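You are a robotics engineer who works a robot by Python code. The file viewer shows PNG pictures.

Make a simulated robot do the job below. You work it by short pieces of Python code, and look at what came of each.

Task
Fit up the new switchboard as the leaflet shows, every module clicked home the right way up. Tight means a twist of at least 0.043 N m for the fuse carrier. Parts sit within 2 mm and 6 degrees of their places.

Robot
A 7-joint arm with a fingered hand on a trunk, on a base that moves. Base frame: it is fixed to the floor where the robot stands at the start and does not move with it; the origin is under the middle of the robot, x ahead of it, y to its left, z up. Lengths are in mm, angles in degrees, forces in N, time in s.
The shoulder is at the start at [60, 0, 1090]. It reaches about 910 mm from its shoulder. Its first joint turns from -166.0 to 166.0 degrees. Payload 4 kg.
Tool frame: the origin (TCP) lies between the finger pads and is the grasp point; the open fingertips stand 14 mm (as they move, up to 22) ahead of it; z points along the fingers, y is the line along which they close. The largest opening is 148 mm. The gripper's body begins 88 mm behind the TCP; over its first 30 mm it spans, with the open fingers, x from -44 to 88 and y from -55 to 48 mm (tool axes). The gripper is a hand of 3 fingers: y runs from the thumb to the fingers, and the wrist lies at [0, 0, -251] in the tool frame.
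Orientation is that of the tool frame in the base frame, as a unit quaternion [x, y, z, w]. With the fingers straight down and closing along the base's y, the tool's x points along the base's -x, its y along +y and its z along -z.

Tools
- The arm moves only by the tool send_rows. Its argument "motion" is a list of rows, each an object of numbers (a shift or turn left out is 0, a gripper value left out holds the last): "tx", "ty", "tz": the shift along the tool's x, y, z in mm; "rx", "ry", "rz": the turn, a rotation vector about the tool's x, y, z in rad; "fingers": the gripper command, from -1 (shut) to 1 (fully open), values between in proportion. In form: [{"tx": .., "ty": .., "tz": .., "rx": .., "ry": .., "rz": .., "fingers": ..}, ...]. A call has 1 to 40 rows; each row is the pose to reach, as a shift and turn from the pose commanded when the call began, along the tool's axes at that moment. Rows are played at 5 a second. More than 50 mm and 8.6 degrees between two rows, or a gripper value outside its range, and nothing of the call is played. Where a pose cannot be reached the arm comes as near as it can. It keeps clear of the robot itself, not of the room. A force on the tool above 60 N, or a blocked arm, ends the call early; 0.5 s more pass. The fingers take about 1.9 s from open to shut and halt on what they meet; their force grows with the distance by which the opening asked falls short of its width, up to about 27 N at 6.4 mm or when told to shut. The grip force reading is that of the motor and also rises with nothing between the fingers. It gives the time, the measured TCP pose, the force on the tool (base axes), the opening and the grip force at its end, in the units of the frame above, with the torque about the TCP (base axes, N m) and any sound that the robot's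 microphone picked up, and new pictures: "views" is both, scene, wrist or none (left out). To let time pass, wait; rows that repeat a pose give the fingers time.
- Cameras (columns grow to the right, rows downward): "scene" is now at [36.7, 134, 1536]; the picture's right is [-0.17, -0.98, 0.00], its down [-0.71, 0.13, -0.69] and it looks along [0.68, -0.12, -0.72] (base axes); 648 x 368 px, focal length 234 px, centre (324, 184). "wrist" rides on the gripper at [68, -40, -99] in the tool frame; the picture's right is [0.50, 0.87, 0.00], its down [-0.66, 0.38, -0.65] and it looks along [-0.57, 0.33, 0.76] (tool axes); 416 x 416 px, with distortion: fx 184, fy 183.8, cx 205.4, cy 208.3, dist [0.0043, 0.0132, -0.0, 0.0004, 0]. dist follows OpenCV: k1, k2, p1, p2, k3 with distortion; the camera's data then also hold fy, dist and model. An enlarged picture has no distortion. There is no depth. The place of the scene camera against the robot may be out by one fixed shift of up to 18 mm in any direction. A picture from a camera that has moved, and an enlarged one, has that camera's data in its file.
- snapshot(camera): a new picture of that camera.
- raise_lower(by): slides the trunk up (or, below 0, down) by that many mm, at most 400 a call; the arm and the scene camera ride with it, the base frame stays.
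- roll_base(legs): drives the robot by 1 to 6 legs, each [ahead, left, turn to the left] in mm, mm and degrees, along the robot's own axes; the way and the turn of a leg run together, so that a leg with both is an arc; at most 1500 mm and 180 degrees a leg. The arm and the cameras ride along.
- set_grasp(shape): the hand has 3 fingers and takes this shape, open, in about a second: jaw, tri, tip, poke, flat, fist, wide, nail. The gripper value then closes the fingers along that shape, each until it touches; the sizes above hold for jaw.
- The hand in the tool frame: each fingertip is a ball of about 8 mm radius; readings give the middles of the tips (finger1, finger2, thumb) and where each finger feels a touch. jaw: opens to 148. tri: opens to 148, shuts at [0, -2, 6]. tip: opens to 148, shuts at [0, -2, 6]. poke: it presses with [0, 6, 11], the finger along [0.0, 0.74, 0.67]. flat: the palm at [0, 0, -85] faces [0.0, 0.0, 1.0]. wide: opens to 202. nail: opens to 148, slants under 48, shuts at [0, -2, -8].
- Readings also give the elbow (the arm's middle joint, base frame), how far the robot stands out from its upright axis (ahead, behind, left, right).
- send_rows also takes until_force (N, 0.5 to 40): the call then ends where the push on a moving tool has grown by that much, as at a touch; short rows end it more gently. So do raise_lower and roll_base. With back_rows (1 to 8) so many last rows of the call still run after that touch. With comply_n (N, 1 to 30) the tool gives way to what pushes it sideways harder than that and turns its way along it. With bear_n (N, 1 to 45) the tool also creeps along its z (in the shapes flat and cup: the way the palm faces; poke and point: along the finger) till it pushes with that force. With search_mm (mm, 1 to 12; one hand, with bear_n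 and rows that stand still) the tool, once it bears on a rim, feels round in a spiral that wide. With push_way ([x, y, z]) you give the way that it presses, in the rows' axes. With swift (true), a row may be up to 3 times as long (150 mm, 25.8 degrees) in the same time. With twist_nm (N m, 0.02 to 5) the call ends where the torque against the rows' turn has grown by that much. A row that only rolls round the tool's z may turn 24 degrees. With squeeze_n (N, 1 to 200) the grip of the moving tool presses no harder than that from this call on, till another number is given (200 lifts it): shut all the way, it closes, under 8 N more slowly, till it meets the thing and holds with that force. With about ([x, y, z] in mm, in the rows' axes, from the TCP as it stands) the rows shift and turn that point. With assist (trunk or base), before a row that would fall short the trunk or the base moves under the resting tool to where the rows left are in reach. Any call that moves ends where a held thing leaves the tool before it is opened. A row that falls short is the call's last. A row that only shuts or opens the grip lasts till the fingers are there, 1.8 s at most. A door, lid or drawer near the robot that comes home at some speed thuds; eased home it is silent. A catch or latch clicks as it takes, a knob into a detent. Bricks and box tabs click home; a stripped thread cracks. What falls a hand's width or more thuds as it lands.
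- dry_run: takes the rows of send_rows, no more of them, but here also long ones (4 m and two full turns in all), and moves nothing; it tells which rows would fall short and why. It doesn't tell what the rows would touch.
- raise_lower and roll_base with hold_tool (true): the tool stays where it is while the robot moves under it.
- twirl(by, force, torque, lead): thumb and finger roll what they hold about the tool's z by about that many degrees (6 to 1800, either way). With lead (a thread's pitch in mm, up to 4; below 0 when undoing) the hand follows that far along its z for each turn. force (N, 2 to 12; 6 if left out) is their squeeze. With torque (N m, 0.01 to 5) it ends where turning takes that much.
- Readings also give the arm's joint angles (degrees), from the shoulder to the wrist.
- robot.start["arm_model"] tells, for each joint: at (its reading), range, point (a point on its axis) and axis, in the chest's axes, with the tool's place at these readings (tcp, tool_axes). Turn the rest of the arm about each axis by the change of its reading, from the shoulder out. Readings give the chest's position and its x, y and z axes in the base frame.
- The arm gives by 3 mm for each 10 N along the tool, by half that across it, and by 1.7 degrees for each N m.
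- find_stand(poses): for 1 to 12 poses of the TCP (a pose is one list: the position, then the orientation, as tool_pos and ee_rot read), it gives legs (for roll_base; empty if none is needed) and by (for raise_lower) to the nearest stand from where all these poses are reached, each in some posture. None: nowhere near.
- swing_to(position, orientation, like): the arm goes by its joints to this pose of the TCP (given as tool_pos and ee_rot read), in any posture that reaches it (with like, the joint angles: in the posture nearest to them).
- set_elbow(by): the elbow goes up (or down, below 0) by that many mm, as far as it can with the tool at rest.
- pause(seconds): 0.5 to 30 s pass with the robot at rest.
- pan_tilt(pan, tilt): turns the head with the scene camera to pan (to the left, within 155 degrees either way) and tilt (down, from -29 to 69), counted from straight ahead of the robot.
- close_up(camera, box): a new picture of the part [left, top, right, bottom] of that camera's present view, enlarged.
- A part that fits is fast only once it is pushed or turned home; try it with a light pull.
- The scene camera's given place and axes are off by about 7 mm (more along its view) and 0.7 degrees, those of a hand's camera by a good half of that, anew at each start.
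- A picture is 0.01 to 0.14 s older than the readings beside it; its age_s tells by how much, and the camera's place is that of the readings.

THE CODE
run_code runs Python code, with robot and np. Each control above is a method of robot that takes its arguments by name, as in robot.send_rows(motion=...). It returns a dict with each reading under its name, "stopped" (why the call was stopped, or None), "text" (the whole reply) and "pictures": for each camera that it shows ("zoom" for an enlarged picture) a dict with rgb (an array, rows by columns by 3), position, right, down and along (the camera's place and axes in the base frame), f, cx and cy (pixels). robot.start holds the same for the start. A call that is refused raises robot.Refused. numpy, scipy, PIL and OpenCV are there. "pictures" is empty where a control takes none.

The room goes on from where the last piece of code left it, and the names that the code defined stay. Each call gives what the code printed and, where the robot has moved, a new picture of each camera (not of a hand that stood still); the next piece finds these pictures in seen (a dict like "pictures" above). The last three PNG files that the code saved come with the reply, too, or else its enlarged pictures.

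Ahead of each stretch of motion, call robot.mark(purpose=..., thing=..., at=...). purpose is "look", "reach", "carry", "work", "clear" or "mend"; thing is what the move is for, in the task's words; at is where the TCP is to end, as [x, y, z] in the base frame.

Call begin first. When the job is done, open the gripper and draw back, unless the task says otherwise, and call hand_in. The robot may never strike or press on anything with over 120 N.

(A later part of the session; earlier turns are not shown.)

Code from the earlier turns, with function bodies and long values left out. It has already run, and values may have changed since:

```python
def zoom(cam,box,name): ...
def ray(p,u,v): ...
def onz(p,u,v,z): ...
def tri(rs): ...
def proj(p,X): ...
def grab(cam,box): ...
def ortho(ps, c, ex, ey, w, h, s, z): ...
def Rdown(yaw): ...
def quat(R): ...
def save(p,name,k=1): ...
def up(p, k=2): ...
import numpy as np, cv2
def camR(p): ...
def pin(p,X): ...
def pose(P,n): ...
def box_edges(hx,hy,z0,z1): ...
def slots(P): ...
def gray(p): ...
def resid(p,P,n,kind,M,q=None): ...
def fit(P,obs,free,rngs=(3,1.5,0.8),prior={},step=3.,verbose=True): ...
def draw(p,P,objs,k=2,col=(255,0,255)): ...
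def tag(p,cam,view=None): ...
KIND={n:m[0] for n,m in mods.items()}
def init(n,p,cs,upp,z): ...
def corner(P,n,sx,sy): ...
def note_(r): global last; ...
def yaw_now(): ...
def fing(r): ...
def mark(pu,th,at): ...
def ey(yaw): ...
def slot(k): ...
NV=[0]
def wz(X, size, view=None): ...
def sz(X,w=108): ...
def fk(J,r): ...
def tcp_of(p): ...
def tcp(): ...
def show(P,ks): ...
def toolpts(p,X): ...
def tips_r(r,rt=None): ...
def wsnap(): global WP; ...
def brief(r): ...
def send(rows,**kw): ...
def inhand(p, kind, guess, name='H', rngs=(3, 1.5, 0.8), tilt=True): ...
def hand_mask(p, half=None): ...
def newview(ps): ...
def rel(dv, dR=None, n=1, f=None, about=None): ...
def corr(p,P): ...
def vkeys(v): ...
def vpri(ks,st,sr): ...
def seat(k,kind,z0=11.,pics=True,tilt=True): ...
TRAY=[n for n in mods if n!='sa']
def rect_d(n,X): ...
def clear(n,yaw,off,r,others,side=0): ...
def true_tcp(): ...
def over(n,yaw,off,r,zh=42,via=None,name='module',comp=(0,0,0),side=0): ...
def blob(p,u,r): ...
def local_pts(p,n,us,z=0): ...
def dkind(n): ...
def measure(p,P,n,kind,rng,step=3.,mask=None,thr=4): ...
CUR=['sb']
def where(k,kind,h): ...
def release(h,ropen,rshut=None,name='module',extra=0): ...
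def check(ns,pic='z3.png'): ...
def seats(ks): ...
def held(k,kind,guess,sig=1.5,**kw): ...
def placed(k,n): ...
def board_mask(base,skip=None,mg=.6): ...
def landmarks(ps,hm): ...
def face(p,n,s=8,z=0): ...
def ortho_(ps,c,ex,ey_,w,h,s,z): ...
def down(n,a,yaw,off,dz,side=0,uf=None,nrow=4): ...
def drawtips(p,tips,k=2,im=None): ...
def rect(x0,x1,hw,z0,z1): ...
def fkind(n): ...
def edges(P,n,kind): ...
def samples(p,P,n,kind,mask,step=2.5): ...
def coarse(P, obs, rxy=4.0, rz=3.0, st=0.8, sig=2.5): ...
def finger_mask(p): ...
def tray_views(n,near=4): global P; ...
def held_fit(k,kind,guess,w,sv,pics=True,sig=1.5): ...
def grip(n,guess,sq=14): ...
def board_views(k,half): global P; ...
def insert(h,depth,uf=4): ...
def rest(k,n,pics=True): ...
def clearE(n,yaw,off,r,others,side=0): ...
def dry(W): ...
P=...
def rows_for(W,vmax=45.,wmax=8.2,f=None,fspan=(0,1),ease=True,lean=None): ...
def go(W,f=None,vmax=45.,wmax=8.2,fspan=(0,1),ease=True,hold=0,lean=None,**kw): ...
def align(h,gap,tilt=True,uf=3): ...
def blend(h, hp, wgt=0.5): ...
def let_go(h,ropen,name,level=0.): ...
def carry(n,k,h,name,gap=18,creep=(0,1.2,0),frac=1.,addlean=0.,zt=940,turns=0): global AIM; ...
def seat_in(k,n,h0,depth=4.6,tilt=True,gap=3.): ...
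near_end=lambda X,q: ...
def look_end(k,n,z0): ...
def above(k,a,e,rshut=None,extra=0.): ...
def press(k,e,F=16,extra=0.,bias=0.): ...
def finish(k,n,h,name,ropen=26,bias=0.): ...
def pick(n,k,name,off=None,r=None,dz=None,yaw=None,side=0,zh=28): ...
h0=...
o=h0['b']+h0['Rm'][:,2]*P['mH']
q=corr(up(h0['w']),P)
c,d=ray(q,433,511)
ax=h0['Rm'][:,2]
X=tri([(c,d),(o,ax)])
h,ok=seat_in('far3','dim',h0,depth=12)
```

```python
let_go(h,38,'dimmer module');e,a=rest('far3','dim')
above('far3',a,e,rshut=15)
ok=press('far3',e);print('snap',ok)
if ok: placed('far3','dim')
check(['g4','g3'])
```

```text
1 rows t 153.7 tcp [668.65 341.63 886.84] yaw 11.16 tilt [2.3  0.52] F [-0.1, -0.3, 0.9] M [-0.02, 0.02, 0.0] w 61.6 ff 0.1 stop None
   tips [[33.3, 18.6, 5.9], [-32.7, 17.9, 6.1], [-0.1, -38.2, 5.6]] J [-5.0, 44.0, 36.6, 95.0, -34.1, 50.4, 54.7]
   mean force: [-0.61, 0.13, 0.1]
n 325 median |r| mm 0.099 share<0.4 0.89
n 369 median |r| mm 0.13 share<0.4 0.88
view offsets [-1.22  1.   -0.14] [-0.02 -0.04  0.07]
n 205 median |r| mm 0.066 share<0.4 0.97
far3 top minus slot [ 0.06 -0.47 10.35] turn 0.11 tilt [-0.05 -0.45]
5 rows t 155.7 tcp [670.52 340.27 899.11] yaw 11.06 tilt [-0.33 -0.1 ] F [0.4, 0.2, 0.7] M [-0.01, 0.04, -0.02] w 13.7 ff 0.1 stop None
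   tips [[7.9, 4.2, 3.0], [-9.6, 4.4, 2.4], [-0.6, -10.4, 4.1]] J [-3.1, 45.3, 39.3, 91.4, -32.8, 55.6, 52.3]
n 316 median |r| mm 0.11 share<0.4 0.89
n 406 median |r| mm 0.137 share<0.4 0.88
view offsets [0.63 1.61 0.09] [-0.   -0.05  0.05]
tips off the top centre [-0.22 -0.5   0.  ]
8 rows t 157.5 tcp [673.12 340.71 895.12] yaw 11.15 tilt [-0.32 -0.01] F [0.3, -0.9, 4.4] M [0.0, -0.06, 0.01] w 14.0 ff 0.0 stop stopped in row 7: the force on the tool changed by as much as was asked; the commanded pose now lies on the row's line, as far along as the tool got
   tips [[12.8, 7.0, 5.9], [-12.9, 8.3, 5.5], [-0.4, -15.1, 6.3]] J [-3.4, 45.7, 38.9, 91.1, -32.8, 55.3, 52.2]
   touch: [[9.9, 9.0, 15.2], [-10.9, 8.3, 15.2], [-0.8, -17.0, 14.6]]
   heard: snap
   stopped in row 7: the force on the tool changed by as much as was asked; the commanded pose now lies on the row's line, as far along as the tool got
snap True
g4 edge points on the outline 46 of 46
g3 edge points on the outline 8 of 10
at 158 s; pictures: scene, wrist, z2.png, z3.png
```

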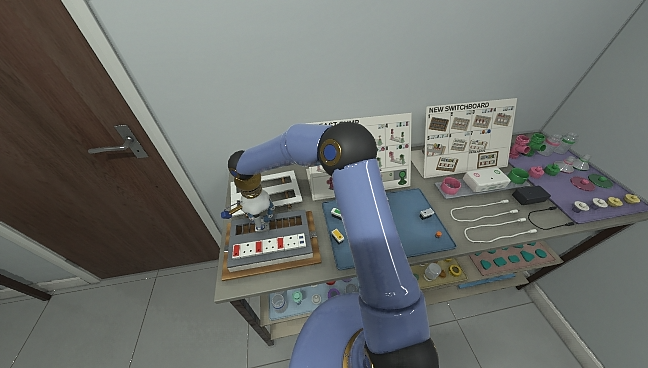

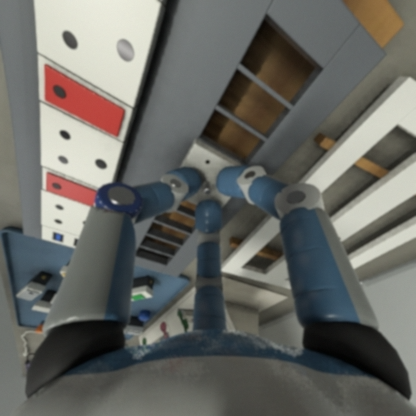

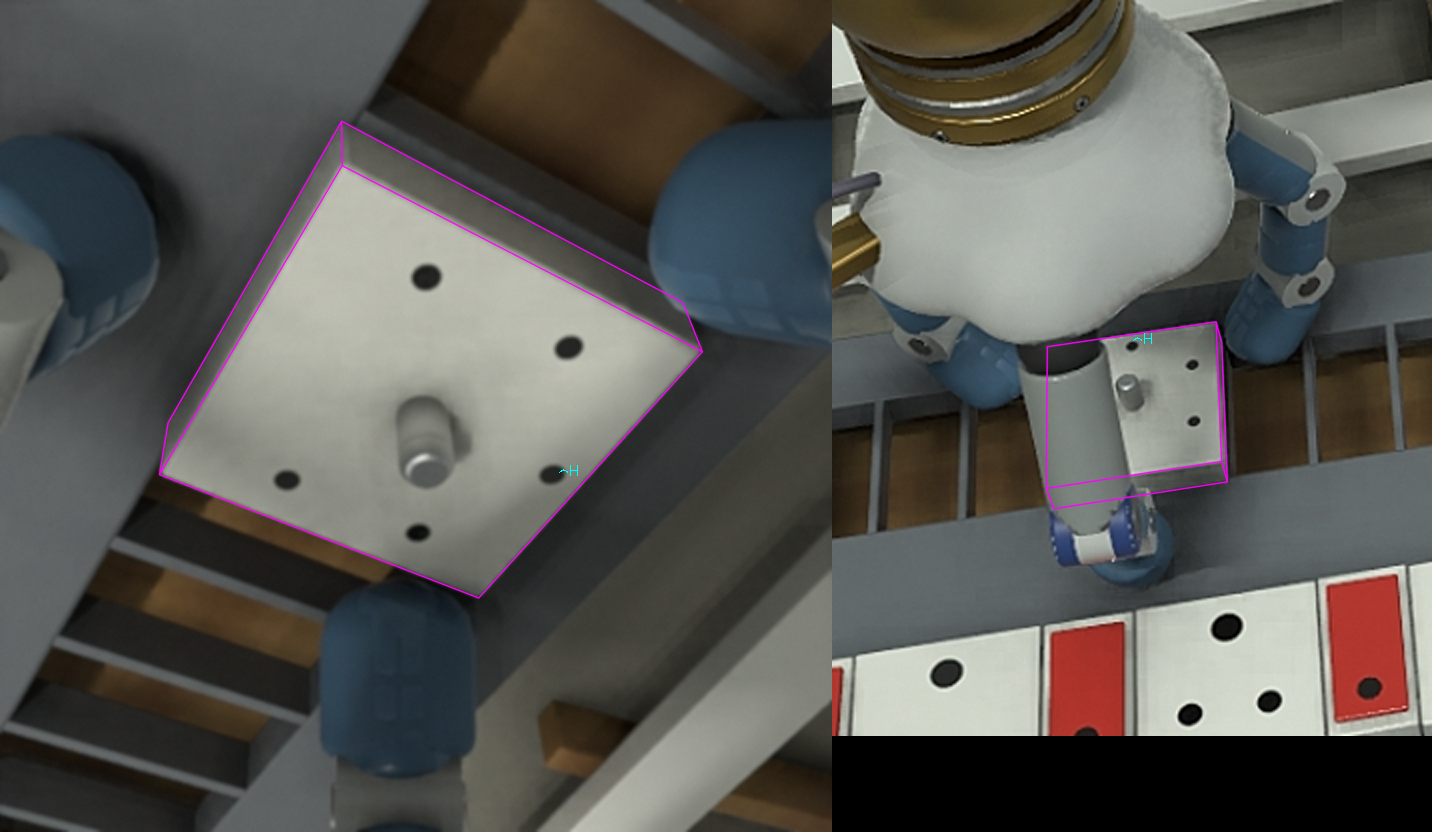

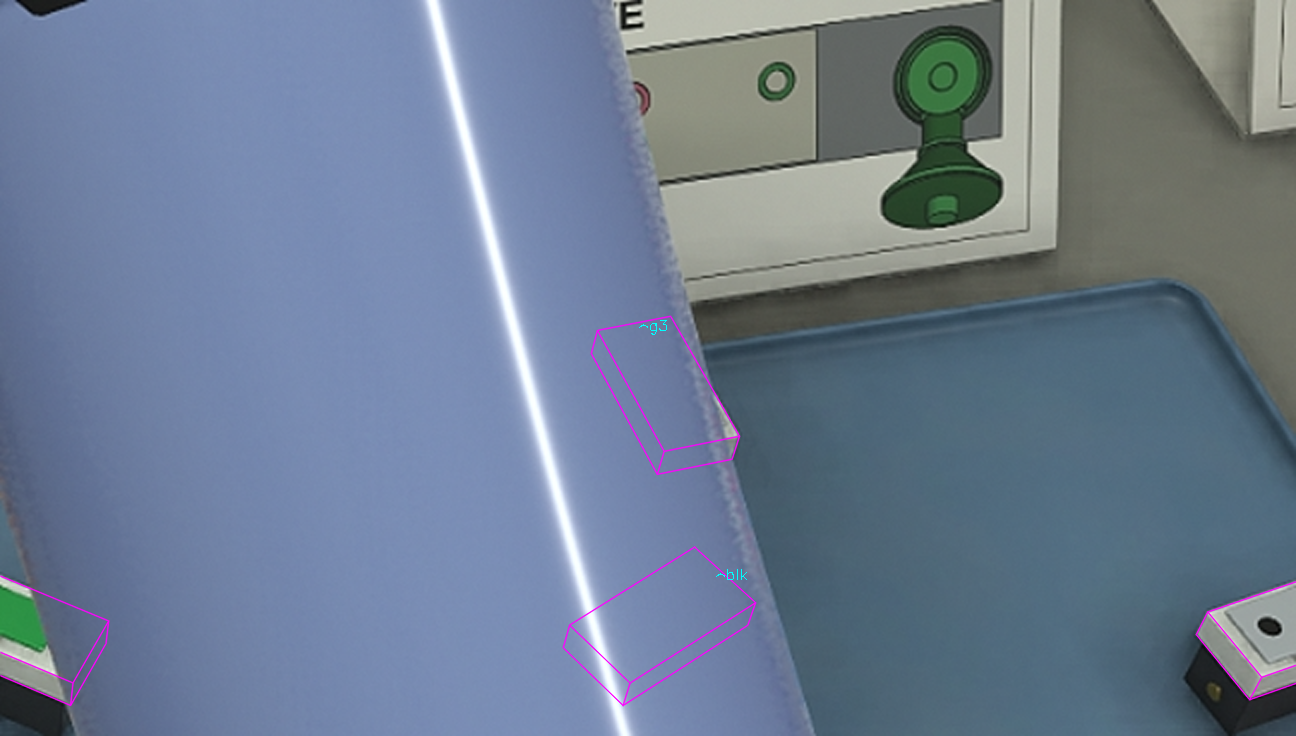

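```python
for n in('g1','g2'):
    for k,off,r_ in[(0,8,26),(0,12,26),(0,5,26),(180,8,26),(180,13,26),(90,10.5,39),(-90,10.5,39)]:
        print(n,k,off,r_,round(P[n+'.a']+k),clear(n,P[n+'.a']+k,off,r_,TRAY))
_carry=carry
h=pick('g4',0,'grey switch module',off=7)
if h is not None:
    h0=carry('g4','far2',h,'grey switch module',gap=20,addlean=.7,zt=944)
```

```text
g1 0 8 26 -88 [(0.5, 'g2', 3.0), (35.0, 'wht', 3.0), (24.5, 'g2', 3.8)]
g1 0 12 26 -88 [(-0.3, 'g2', 3.0), (39.0, 'wht', 3.0), (26.8, 'g2', 7.8)]
g1 0 5 26 -88 [(1.1, 'g2', 3.0), (32.1, 'wht', 3.0), (22.9, 'g2', 0.8)]
g1 180 8 26 92 [(44.3, 'g2', 3.0), (-1.1, 'g2', 3.0), (5.6, 'wht', 3.8)]
g1 180 13 26 92 [(41.4, 'wht', 3.0), (-0.1, 'g2', 3.0), (0.6, 'wht', 8.8)]
g1 90 10.5 39 2 [(5.7, 'wht', 3.1), (33.2, 'g2', 3.1), (-10.7, 'g2', 30.6)]
g1 -90 10.5 39 -178 [(16.3, 'g2', 3.1), (5.5, 'wht', 3.1), (49.8, 'blk', 30.6)]
g2 0 8 26 -99 [(48.3, 'g1', 3.0), (1.9, 'g1', 3.0), (17.7, 'g1', 3.8)]
g2 0 12 26 -99 [(47.5, 'g1', 3.0), (1.1, 'g1', 3.0), (18.6, 'g1', 7.8)]
g2 0 5 26 -99 [(47.1, 'wht', 3.0), (2.5, 'g1', 3.0), (17.4, 'g1', 0.8)]
g2 180 8 26 81 [(0.3, 'g1', 3.0), (45.7, 'g1', 3.0), (13.7, 'wht', 3.8)]
g2 180 13 26 81 [(1.3, 'g1', 3.0), (46.7, 'g1', 3.0), (12.3, 'wht', 8.8)]
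g2 90 10.5 39 -9 [(6.2, 'wht', 3.1), (8.6, 'g1', 3.1), (74.0, 'g1', 30.6)]
g2 -90 10.5 39 -189 [(27.6, 'g1', 3.1), (22.8, 'wht', 3.1), (-10.5, 'g1', 30.6)]
g4 yaw -68.9267332702842 [(46.3, 'fuse', 4.3), (94.9, 'fuse', 4.3), (70.4, 'fuse', 4.3)]
16 rows t 161.2 tcp [ 740.59 -245.28  887.07] yaw -68.95 tilt [ 0.14 -0.08] F [-0.1, -0.4, -0.2] M [0.01, 0.0, 0.0] w 38.2 ff 0.0 stop None
   tips [[23.9, 14.5, 6.1], [-23.0, 14.3, 5.7], [0.3, -26.4, 6.3]] J [50.2, 43.3, 15.7, 87.5, -13.8, 50.9, 49.4]
n 44 median |r| mm 0.018 share<0.4 1.0
view offset [ 2.17  1.52 -1.7 ] module moved [-0.38 -0.26 -0.06]
tcp minus aim [-0.24 -0.53  2.79]
4 rows t 162.6 tcp [ 742.67 -243.09  859.32] yaw -68.99 tilt [ 0.38 -0.23] F [0.2, 0.1, 0.1] M [0.01, 0.01, 0.01] w 38.2 ff 0.0 stop None
   tips [[23.9, 14.5, 6.1], [-23.0, 14.3, 5.7], [0.3, -26.4, 6.3]] J [50.2, 45.9, 16.1, 88.2, -15.7, 47.7, 51.0]
n 52 median |r| mm 0.04 share<0.4 1.0
view offset [1.01 1.59 0.04] module moved [-0.18 -0.28  0.03]
module top in tool [-1.98  8.64  4.81] yaw err -0.06
1 rows t 163.7 tcp [ 742.6  -243.1   859.31] yaw -68.99 tilt [ 0.4  -0.24] F [-0.3, 0.4, -1.2] M [0.0, -0.01, 0.02] w 23.1 ff 14.3 stop None
   tips [[17.3, 9.2, 5.0], [-16.9, 9.4, 6.4], [-0.1, -17.6, 4.8]] J [50.2, 45.9, 16.1, 88.3, -15.7, 47.7, 51.0]
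   mean force: [0.01, 0.12, -0.02]
   touch: [[10.5, 9.3, 4.9], [-11.0, 8.6, 6.0], [0.5, -11.8, 5.3]]
n 50 median |r| mm 0.016 share<0.4 1.0
in hand top [-0.16 10.51  4.18] ang 1.33 | bottom minus slot (up,left,z) [  43.15 -643.82  -42.52] turn needed 78.77 tilt [-0.23 -0.77] vs hand [0.09 1.07]
lean [-1.78 -0.04  0.  ] yaw -68.99218185738992 -> 9.777378826758017
17 rows t 167.6 tcp [650.69 375.4  920.76] yaw 9.81 tilt [1.23 0.33] F [0.6, -0.4, 0.4] M [0.04, 0.02, 0.02] w 21.8 ff 9.7 stop None
   tips [[17.3, 9.2, 5.0], [-16.0, 9.7, 5.0], [0.1, -15.5, 4.5]] J [-8.0, 43.2, 39.5, 90.2, -32.1, 57.2, 57.6]
   touch: [[10.8, 9.5, 4.8], [-11.0, 9.2, 6.9], [0.3, -9.8, 4.3]]
n 394 median |r| mm 0.114 share<0.4 0.87
n 419 median |r| mm 0.168 share<0.4 0.9
view offsets [-1.03  0.71  0.21] [0.   0.05 0.08]
n 78 median |r| mm 0.041 share<0.4 0.97
in hand top [ 0.43 12.46  3.87] ang 1.93 | bottom minus slot (up,left,z) [-2.6   2.88 19.66] turn needed -0.64 tilt [0.97 0.49] vs hand [-0.56  2.24]
tcp minus aim [-2.93  2.02 -0.57]
at 168 s; pictures: scene, wrist, z2.png, z1.png
```

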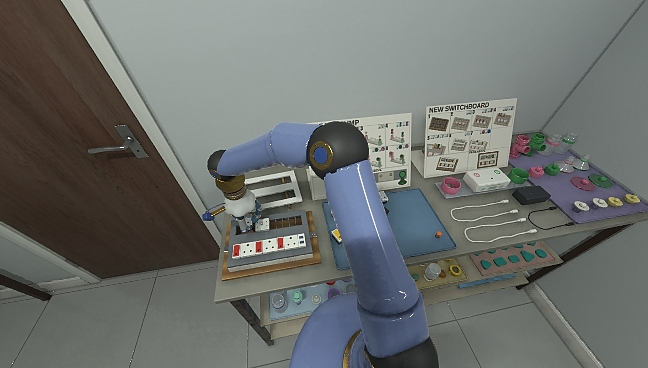

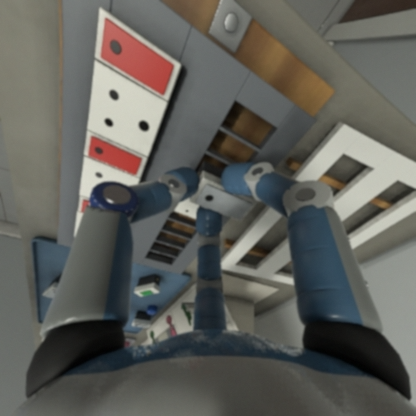

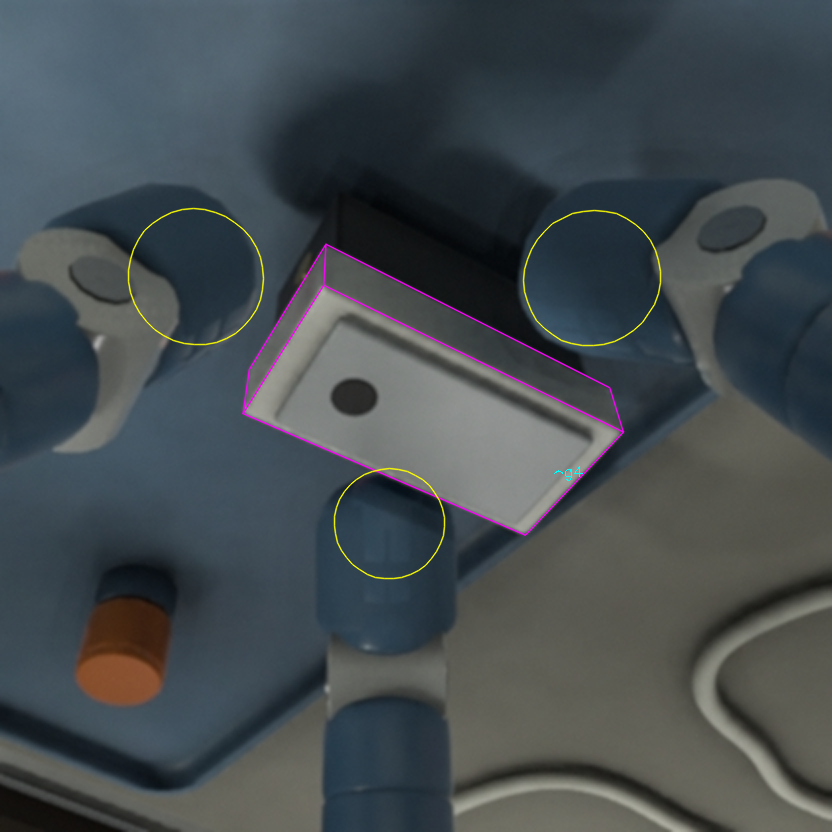

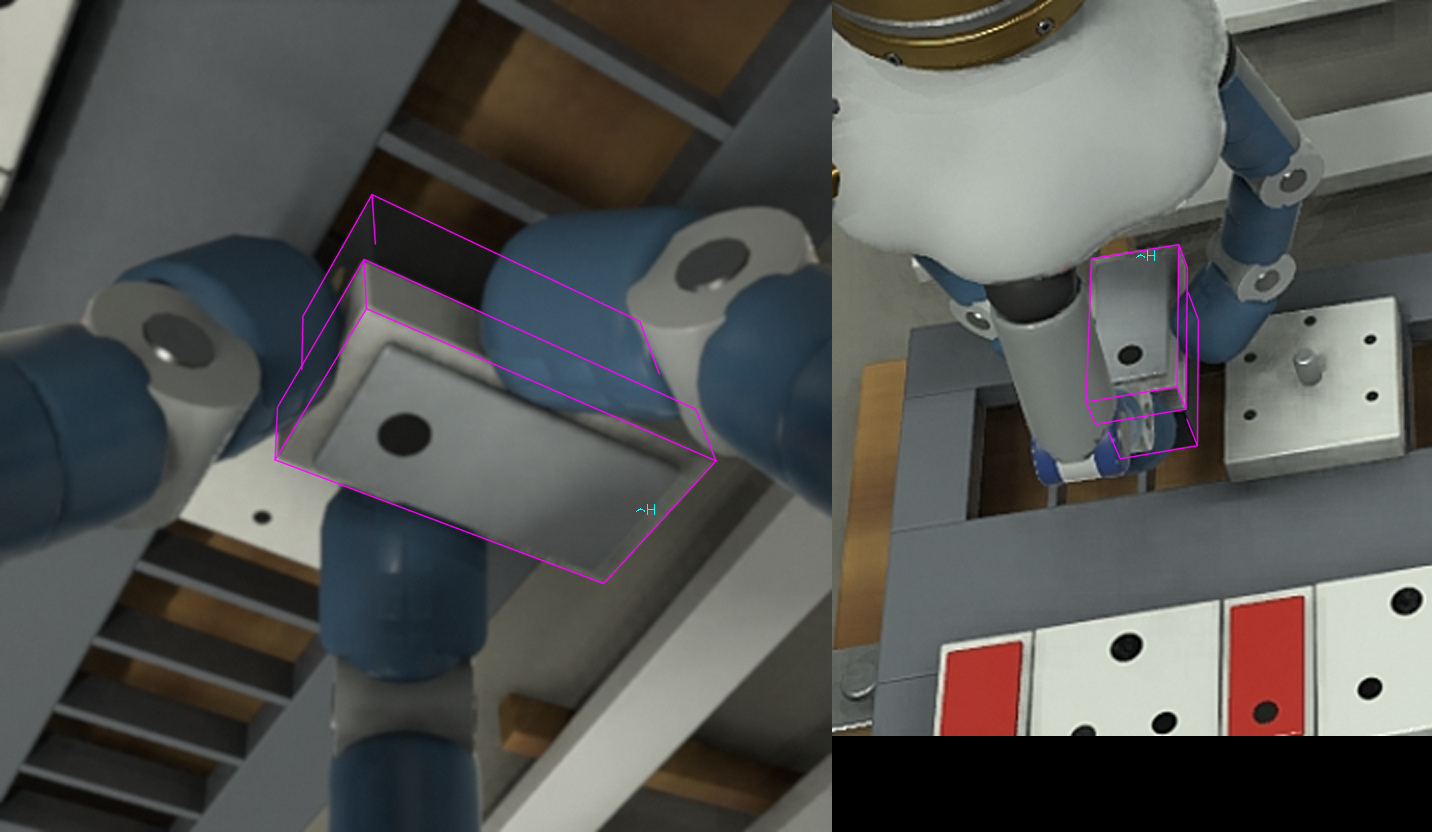

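```python
h,ok=seat_in('far2','g4',h0,depth=5.4)
if ok: ok=finish('far2','g4',h,'grey switch module',ropen=24.5,bias=.3)
```

```text
4 rows t 169.0 tcp [653.4  370.72 905.26] yaw 9.27 tilt [1.16 0.44] F [0.2, 1.0, -0.2] M [0.01, 0.0, 0.0] w 21.9 ff 10.1 stop None
   tips [[17.3, 9.2, 5.0], [-16.4, 10.4, 5.6], [0.1, -15.5, 4.5]] J [-7.9, 44.3, 38.3, 91.1, -32.7, 55.0, 58.1]
   touch: [[10.5, 9.4, 5.4], [-11.8, 9.8, 5.4], [0.0, -11.1, 4.7]]
n 373 median |r| mm 0.097 share<0.4 0.85
n 383 median |r| mm 0.166 share<0.4 0.9
view offsets [-0.5   0.99  0.04] [-0.02  0.05  0.06]
n 52 median |r| mm 0.025 share<0.4 0.98
in hand top [ 0.41 12.35  3.86] ang 1.79 | bottom minus slot (up,left,z) [-0.33 -1.78  3.99] turn needed 0.05 tilt [ 0.86 -0.33] vs hand [0.13 2.08]
blended e [-0.37 -1.95  3.99] turn -0.03
5 rows t 170.6 tcp [654.17 373.18 899.63] yaw 9.36 tilt [1.2  0.32] F [-1.4, -0.8, -1.3] M [-0.01, -0.01, 0.0] w 21.9 ff 12.7 stop stopped in row 5: the force on the tool changed by as much as was asked; the commanded pose now lies on the row's line, as far along as the tool got
   tips [[16.0, 9.4, 4.9], [-16.2, 10.3, 4.9], [0.1, -15.5, 4.5]] J [-8.6, 44.9, 37.9, 90.7, -32.9, 54.7, 58.3]
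   touch: [[11.0, 10.2, 5.4], [-10.7, 8.5, 5.4], [0.5, -10.4, 5.5]]
   stopped in row 5: the force on the tool changed by as much as was asked; the commanded pose now lies on the row's line, as far along as the tool got
n 357 median |r| mm 0.097 share<0.4 0.89
n 387 median |r| mm 0.152 share<0.4 0.9
view offsets [-1.3   1.34  1.03] [-0.02 -0.02  0.07]
n 51 median |r| mm 0.014 share<0.4 1.0
in hand top [ 0.2  12.68  3.81] ang 1.50 | bottom minus slot (up,left,z) [ 0.48  0.69 -0.58] turn needed 0.25 tilt [ 0.9  -0.13] vs hand [0.05 2.14]
at 171 s; pictures: scene, wrist, z1.png
```

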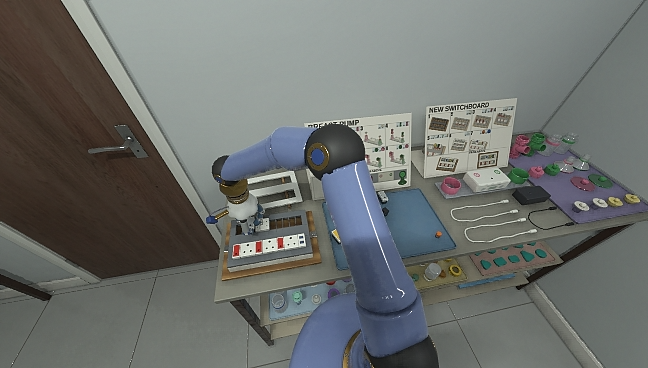

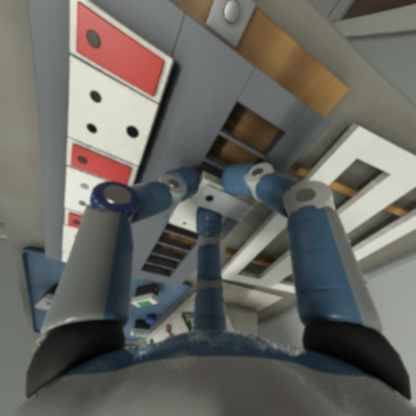

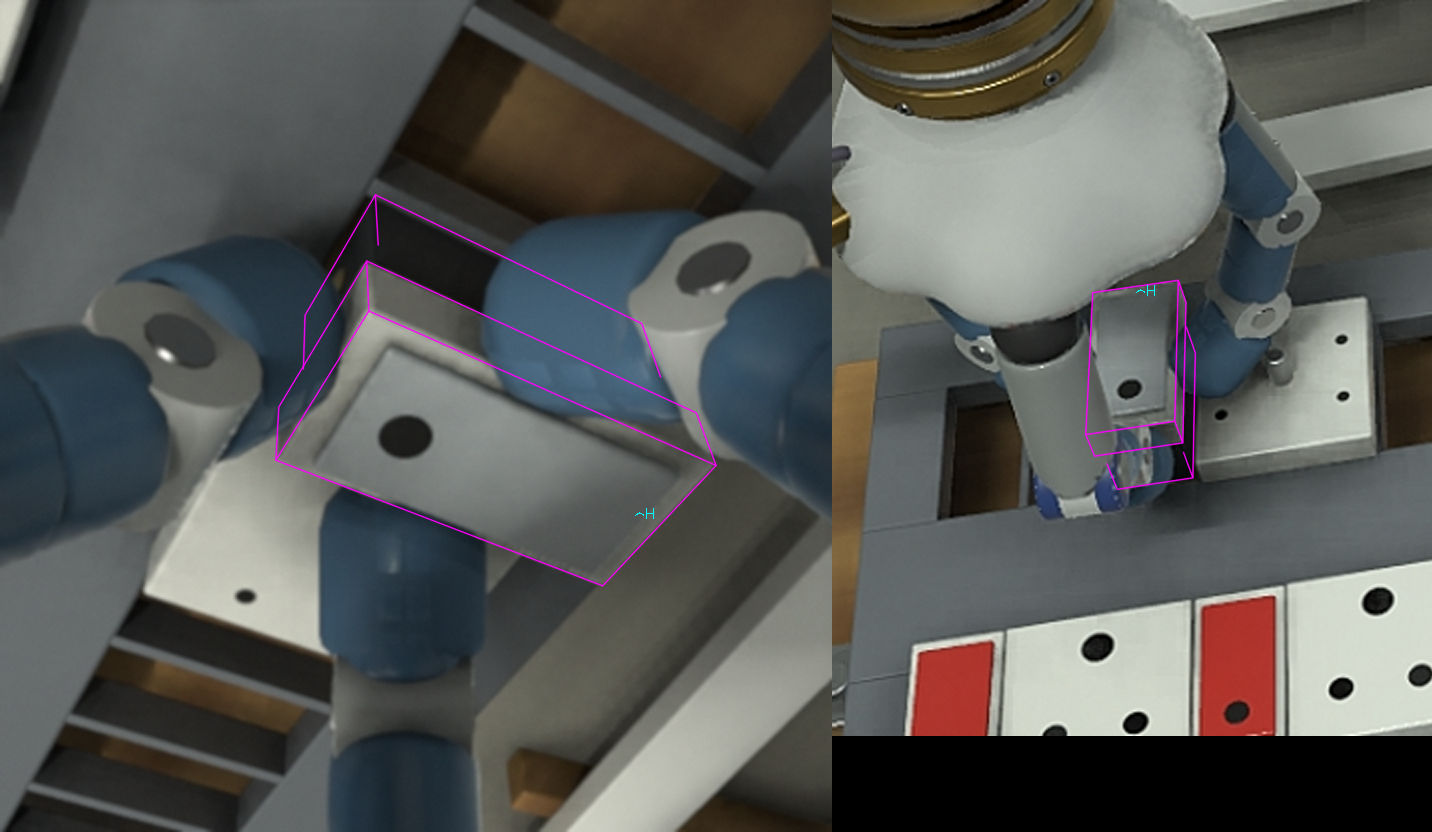

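```python
def nudge(k,h,depth=5.):
    d=h['s']-h['b'];dz=d[2]-depth;dR=[0,0,np.radians(h['da'])]
    rows=[rel([d[0],d[1],z],dR)[0] for z in(.5,dz*.3,dz*.65,dz)]
    send(rows,until_force=5);h=where(k,1,h);return h,h['e'][2]<-2.5
h,ok=nudge('far2',h)
if ok: ok=finish('far2','g4',h,'grey switch module',ropen=24.5,bias=.3)
```

```text
4 rows t 171.7 tcp [654.48 372.77 896.52] yaw 9.34 tilt [1.22 0.43] F [-0.8, -0.6, 2.4] M [-0.03, -0.01, -0.01] w 22.7 ff 10.8 stop None
   tips [[16.0, 9.4, 4.9], [-16.2, 10.3, 4.9], [-0.7, -16.9, 4.3]] J [-8.7, 45.3, 37.6, 90.9, -33.2, 54.1, 58.5]
   touch: [[10.6, 9.3, 5.0], [-10.1, 8.7, 5.1], [-0.2, -11.0, 4.8]]
n 353 median |r| mm 0.091 share<0.4 0.89
n 381 median |r| mm 0.163 share<0.4 0.9
view offsets [-1.6   1.26 -0.03] [-0.09  0.01  0.06]
n 52 median |r| mm 0.028 share<0.4 0.98
in hand top [ 0.33 12.2   3.25] ang 1.73 | bottom minus slot (up,left,z) [ 0.44  0.32 -4.2 ] turn needed 0.03 tilt [-0.14 -0.07] vs hand [-0.13  1.14]
1 rows t 173.1 tcp [654.62 373.43 894.28] yaw 9.33 tilt [1.18 0.36] F [0.2, 0.6, 1.0] M [-0.01, 0.01, 0.0] w 34.5 ff 0.0 stop None
   tips [[21.1, 11.4, 5.2], [-19.9, 12.0, 6.8], [0.1, -24.4, 5.2]] J [-8.7, 45.4, 37.5, 90.9, -33.2, 54.0, 58.5]
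   mean force: [-0.33, -0.13, 1.31]
n 363 median |r| mm 0.088 share<0.4 0.88
n 378 median |r| mm 0.159 share<0.4 0.9
view offsets [-1.54  0.72  1.27] [-0.05 -0.01  0.06]
n 89 median |r| mm 0.03 share<0.4 1.0
far2 top minus slot [ 0.02  0.35 24.69] turn -0.22 tilt [-0.68  0.29]
5 rows t 175.1 tcp [665.4  375.17 915.86] yaw 9.27 tilt [ 0.47 -0.05] F [0.2, -0.3, -0.1] M [0.0, -0.02, -0.02] w 0.3 ff 11.9 stop None
   tips [[8.4, 3.9, 6.8], [-7.1, 3.1, 7.6], [0.8, -7.3, 7.6]] J [-8.5, 45.5, 38.1, 86.4, -31.4, 58.8, 55.7]
n 394 median |r| mm 0.09 share<0.4 0.86
n 449 median |r| mm 0.152 share<0.4 0.91
view offsets [-0.77  1.33  0.17] [-0.03  0.01  0.07]
tips off the top centre [0.09 0.12 0.  ]
13 rows t 177.8 tcp [664.97 377.07 897.82] yaw 9.23 tilt [ 0.53 -0.14] F [0.1, -0.7, 2.8] M [-0.02, 0.01, -0.02] w 0.3 ff 14.2 stop stopped in row 11: the force on the tool changed by as much as was asked; the commanded pose now lies on the row's line, as far along as the tool got
   tips [[5.4, 3.8, 5.8], [-4.4, 4.4, 6.0], [0.6, -5.9, 6.6]] J [-9.5, 47.1, 36.8, 86.6, -32.1, 56.9, 56.2]
   heard: snap
   stopped in row 11: the force on the tool changed by as much as was asked; the commanded pose now lies on the row's line, as far along as the tool got
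snap True
at 178 s; pictures: scene, wrist, z1.png, z2.png
```

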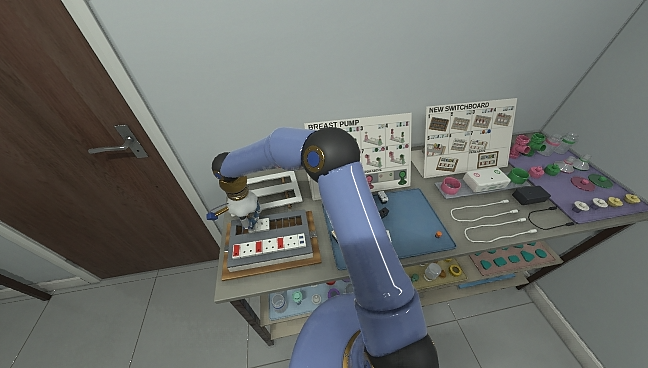

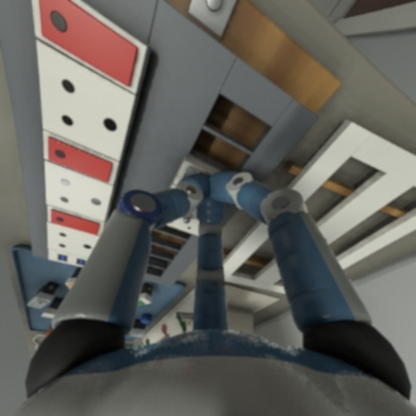

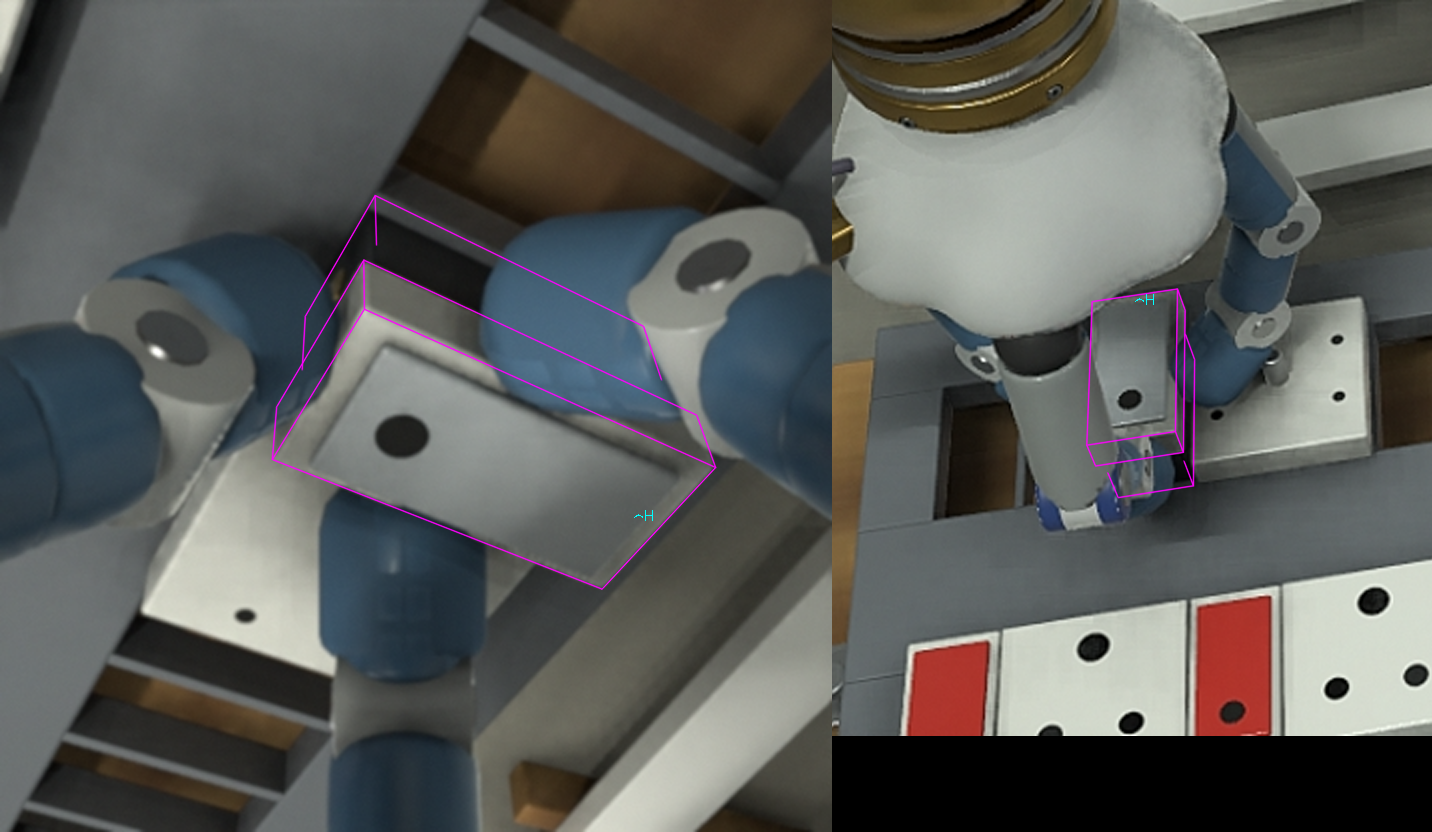

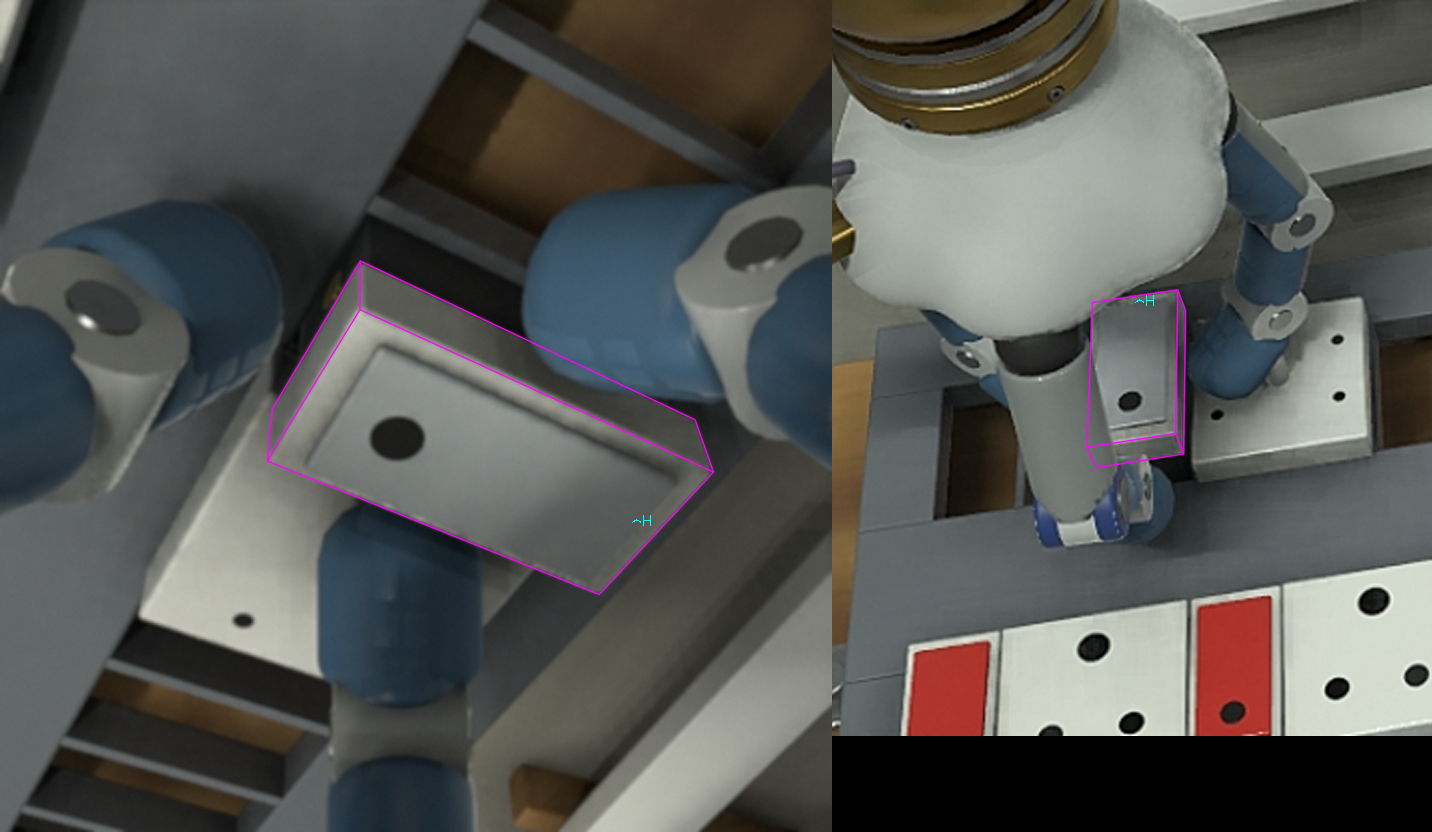

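```python
def gain(h,g):
    RF=pose(P,'F')[1];e=RF.T@(h['b']-h['s']);return dict(h,s=h['s']+RF@np.array([e[0]*(1-g[0]),e[1]*(1-g[1]),0]))
def seat_in(k,n,h0,depth=4.6,tilt=True,gap=3.):
    hh=gain(h0,(.85,.75));RF=pose(P,'F')[1]
    r=align(hh,gap,tilt=tilt)
    h=held(k,KIND[n],(*h0['g'],'in') if KIND[n]==1 else h0['g'],sig=2.5);h=blend(h,h0)
    if r['stopped'] or np.hypot(*h['e'][:2])>2.6 or h['e'][2]<.8: print('NOT INSERTING');return h,False
    r=insert(gain(h,(.9,.85)),depth);h=where(k,KIND[n],h)
    return h,h['e'][2]<-2.2
h=pick('g3',0,'grey switch module',off=7,dz=5.3)
if h is not None:
    h0=carry('g3','far1',h,'grey switch module',gap=20,creep=(0,1.8,0),addlean=1.,zt=944)
```

```text
g3 yaw 14.36191319242921 [(50.6, 'knob', 4.3), (2.0, 'knob', 4.3), (15.3, 'blk', 4.3)]
13 rows t 180.9 tcp [ 818.43 -100.48  882.99] yaw 14.34 tilt [-0.68  0.06] F [1.0, 0.3, 0.5] M [-0.01, -0.04, 0.01] w 38.5 ff 0.1 stop None
   tips [[23.9, 13.8, 5.9], [-23.9, 14.3, 6.0], [0.0, -27.3, 6.4]] J [43.2, 51.5, 34.5, 80.0, -31.1, 58.7, -6.5]
n 86 median |r| mm 0.069 share<0.4 0.84
view offset [ 1.84  1.22 -1.98] module moved [0.27 0.03 0.09]
tcp minus aim [ 2.78  1.84 -1.57]
4 rows t 182.2 tcp [ 815.05 -103.82  859.41] yaw 14.82 tilt [-0.08  0.11] F [-0.1, 0.5, 0.0] M [-0.01, -0.03, 0.01] w 38.5 ff 0.0 stop None
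   tips [[23.9, 13.8, 5.9], [-23.9, 14.3, 6.0], [0.0, -27.3, 6.4]] J [44.3, 53.3, 34.8, 81.7, -33.6, 55.6, -5.7]
n 82 median |r| mm 0.052 share<0.4 0.9
view offset [ 2.58  1.08 -0.4 ] module moved [ 0.08 -0.02 -0.04]
module top in tool [1.47 7.63 4.42] yaw err 0.46
1 rows t 183.3 tcp [ 814.88 -103.8   859.72] yaw 14.82 tilt [-0.06  0.13] F [-1.2, -1.4, -0.3] M [0.03, 0.0, -0.01] w 19.9 ff 14.5 stop None
   tips [[16.0, 9.0, 6.5], [-18.3, 9.9, 6.4], [-0.8, -16.5, 5.6]] J [44.3, 53.3, 34.9, 81.8, -33.6, 55.6, -5.7]
   mean force: [-0.04, 0.1, 0.18]
   touch: [[10.6, 9.0, 5.5], [-12.4, 9.7, 6.2], [0.4, -9.8, 6.2]]
n 53 median |r| mm 0.022 share<0.4 1.0
in hand top [-0.88 12.57  5.03] ang -4.36 | bottom minus slot (up,left,z) [ 151.26 -510.88  -43.03] turn needed 0.64 tilt [ 0.88 -0.4 ] vs hand [0.25 0.86]
lean [-1.83 -0.16  0.  ] yaw 14.824423766906536 -> 15.467632135126387
15 rows t 186.8 tcp [648.39 392.91 918.1 ] yaw 15.12 tilt [1.94 0.26] F [0.0, 0.0, -0.2] M [0.0, -0.02, -0.03] w 20.5 ff 13.4 stop None
   tips [[16.7, 9.9, 4.9], [-15.9, 9.5, 5.5], [0.1, -13.8, 4.7]] J [-11.1, 44.5, 38.3, 87.8, -32.7, 57.5, 53.9]
   touch: [[11.4, 9.0, 5.4], [-11.0, 10.1, 4.8], [-0.3, -8.7, 5.2]]
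n 287 median |r| mm 0.138 share<0.4 0.94
n 424 median |r| mm 0.171 share<0.4 0.91
view offsets [-0.73  0.58  0.28] [0.03 0.09 0.13]
n 75 median |r| mm 0.057 share<0.4 0.99
in hand top [-0.21 14.27  3.37] ang -2.75 | bottom minus slot (up,left,z) [ 1.38 -1.93 17.78] turn needed -1.27 tilt [-0.6   1.19] vs hand [-1.09  1.38]
tcp minus aim [ 2.08 -1.4  -3.9 ]
at 187 s; pictures: scene, wrist, z2.png, z1.png
```

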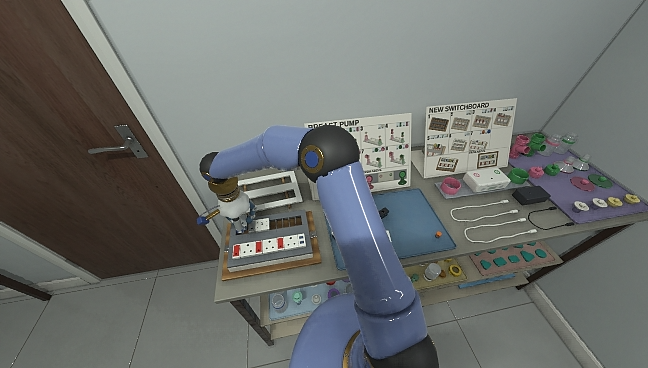

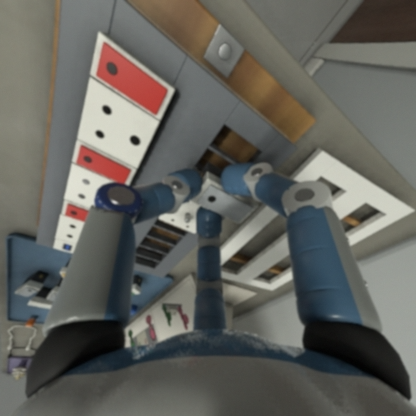

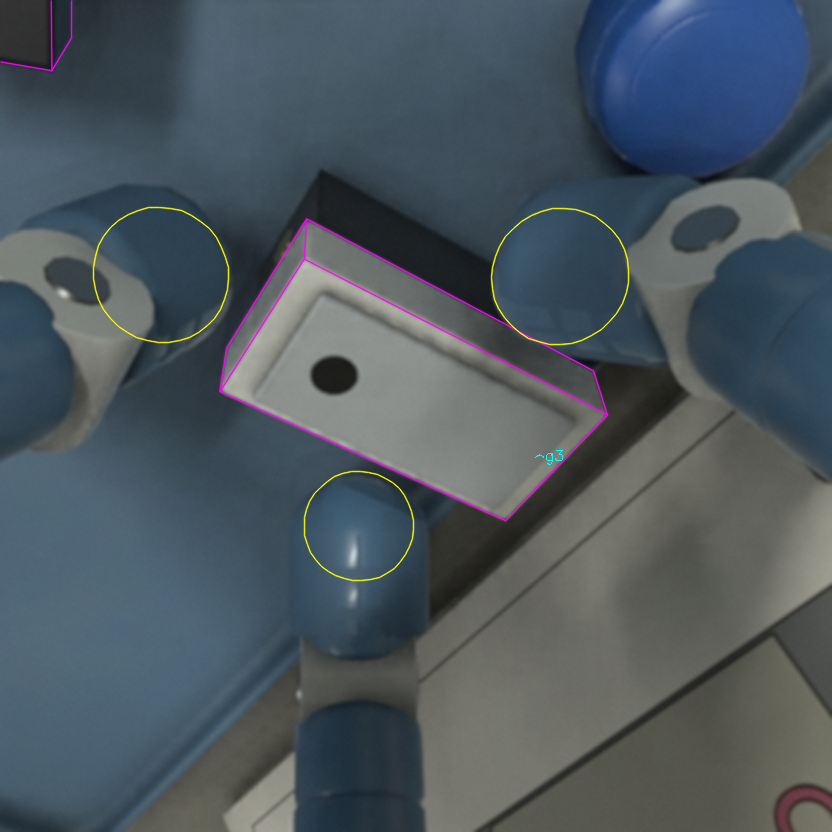

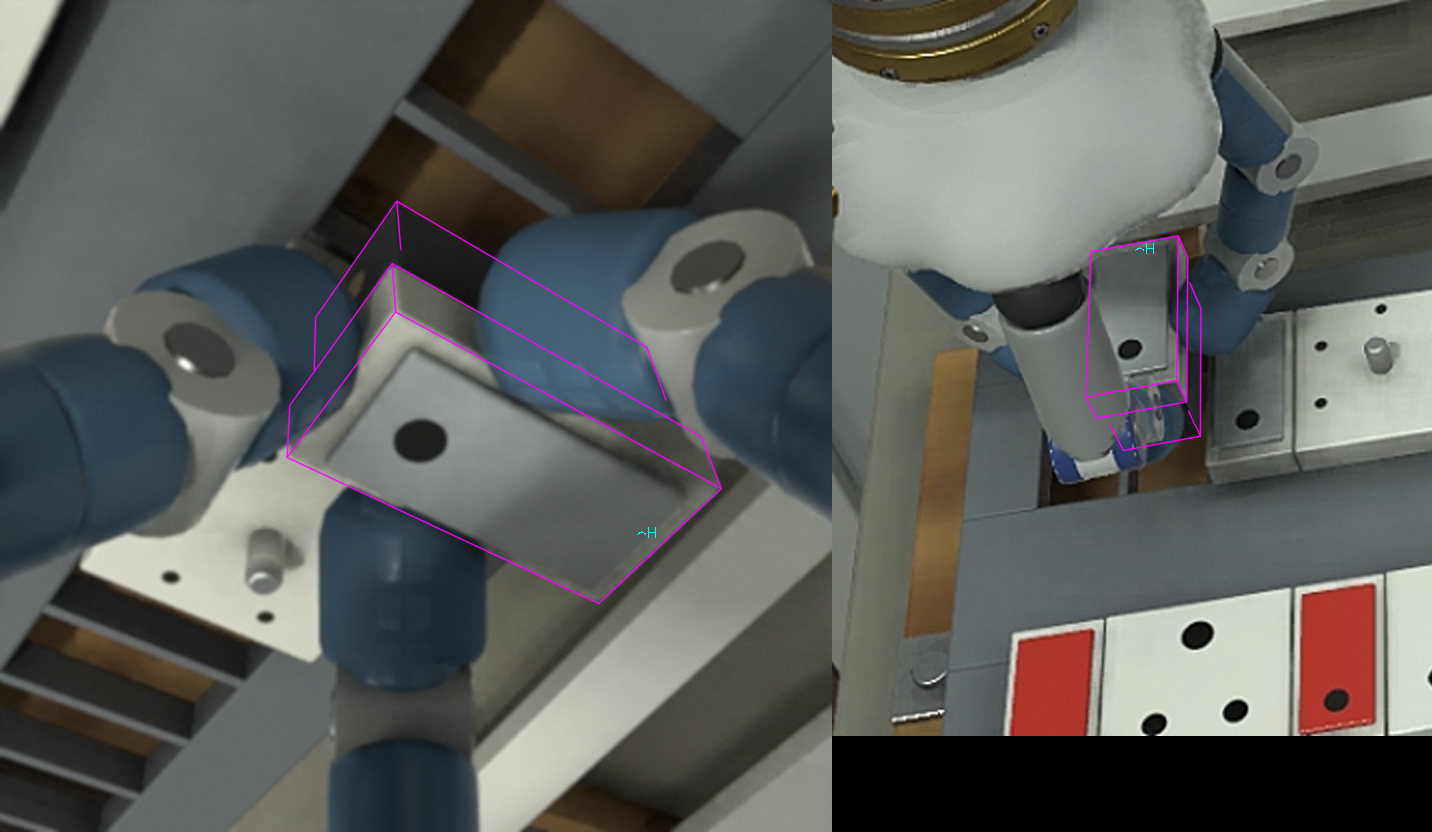

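```python
h,ok=seat_in('far1','g3',h0,depth=4.)
if ok: ok=finish('far1','g3',h,'grey switch module',ropen=25.5,bias=.3)
```

```text
4 rows t 188.1 tcp [646.93 395.92 905.74] yaw 14.12 tilt [1.4  1.28] F [-0.1, 0.2, -0.5] M [0.04, 0.02, 0.01] w 21.0 ff 14.4 stop None
   tips [[16.7, 9.9, 4.9], [-15.9, 9.5, 5.5], [0.1, -13.8, 4.7]] J [-11.2, 45.5, 37.8, 88.6, -32.6, 55.2, 54.9]
   touch: [[11.2, 9.4, 5.2], [-12.0, 10.0, 4.8], [0.7, -8.5, 4.9]]
n 220 median |r| mm 0.14 share<0.4 0.9
n 414 median |r| mm 0.174 share<0.4 0.91
view offsets [-1.31  0.75  0.11] [0.02 0.06 0.13]
n 52 median |r| mm 0.019 share<0.4 1.0
in hand top [-0.36 14.56  3.49] ang -2.75 | bottom minus slot (up,left,z) [-0.06  2.09  5.06] turn needed -0.26 tilt [ 0.09 -0.43] vs hand [-0.54  1.72]
blended e [0.03 1.97 5.06] turn -0.28
5 rows t 189.5 tcp [646.85 395.22 898.06] yaw 13.55 tilt [1.57 1.19] F [-0.4, -1.6, 0.4] M [-0.06, -0.03, -0.05] w 20.6 ff 9.7 stop None
   tips [[16.7, 9.9, 4.9], [-16.6, 10.1, 5.0], [0.1, -13.8, 4.7]] J [-11.5, 46.1, 37.1, 88.8, -32.9, 54.3, 55.6]
   touch: [[11.1, 9.1, 5.2], [-12.2, 10.2, 5.0], [0.2, -8.6, 5.3]]
n 171 median |r| mm 0.103 share<0.4 0.74
n 408 median |r| mm 0.171 share<0.4 0.9
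view offsets [-1.07  0.61 -0.15] [-0.02  0.12  0.09]
n 51 median |r| mm 0.023 share<0.4 1.0
in hand top [-0.7  14.39  3.7 ] ang -3.34 | bottom minus slot (up,left,z) [ 0.28  0.27 -3.05] turn needed 0.90 tilt [-0.88  0.48] vs hand [-1.34  0.87]
1 rows t 190.8 tcp [646.92 395.78 898.11] yaw 13.59 tilt [1.58 1.26] F [0.0, -1.5, 0.6] M [-0.03, -0.05, -0.01] w 36.2 ff 0.0 stop None
   tips [[22.2, 12.3, 6.5], [-22.5, 12.6, 6.5], [-0.2, -25.1, 4.5]] J [-11.5, 46.1, 37.2, 88.8, -32.9, 54.2, 55.6]
   mean force: [0.03, -0.46, 0.35]
   touch: [-, [-25.0, 9.6, 14.3], -]
n 253 median |r| mm 0.121 share<0.4 0.81
n 409 median |r| mm 0.183 share<0.4 0.89
view offsets [-1.11  0.66 -0.18] [-0.03  0.03  0.07]
n 97 median |r| mm 0.034 share<0.4 1.0
far1 top minus slot [ 0.31  0.99 25.81] turn -0.98 tilt [0.19 1.34]
5 rows t 193.1 tcp [661.73 395.8  916.05] yaw 13.59 tilt [-0.25 -0.29] F [0.4, 0.3, 0.4] M [0.01, 0.0, -0.01] w 0.2 ff 14.3 stop None
   tips [[6.9, 3.6, 6.8], [-5.6, 3.6, 7.4], [-0.3, -6.0, 7.3]] J [-10.8, 48.2, 39.1, 81.9, -32.2, 61.7, 52.7]
n 296 median |r| mm 0.103 share<0.4 0.75
n 456 median |r| mm 0.163 share<0.4 0.91
view offsets [-0.55  1.99 -0.7 ] [-0.01  0.09  0.13]
tips off the top centre [ 0.51 -1.47  0.  ]
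13 rows t 195.7 tcp [661.55 399.39 897.64] yaw 13.53 tilt [-0.32 -0.15] F [0.6, 0.4, 3.8] M [0.02, -0.02, 0.01] w 0.2 ff 13.9 stop stopped in row 11: the force on the tool changed by as much as was asked; the commanded pose now lies on the row's line, as far along as the tool got
   tips [[5.7, 4.2, 6.4], [-4.8, 3.5, 6.3], [-0.2, -5.9, 5.7]] J [-11.6, 49.5, 37.9, 82.3, -32.7, 59.7, 53.2]
   heard: snap
   stopped in row 11: the force on the tool changed by as much as was asked; the commanded pose now lies on the row's line, as far along as the tool got
snap True
at 196 s; pictures: scene, wrist, z1.png, z2.png
```

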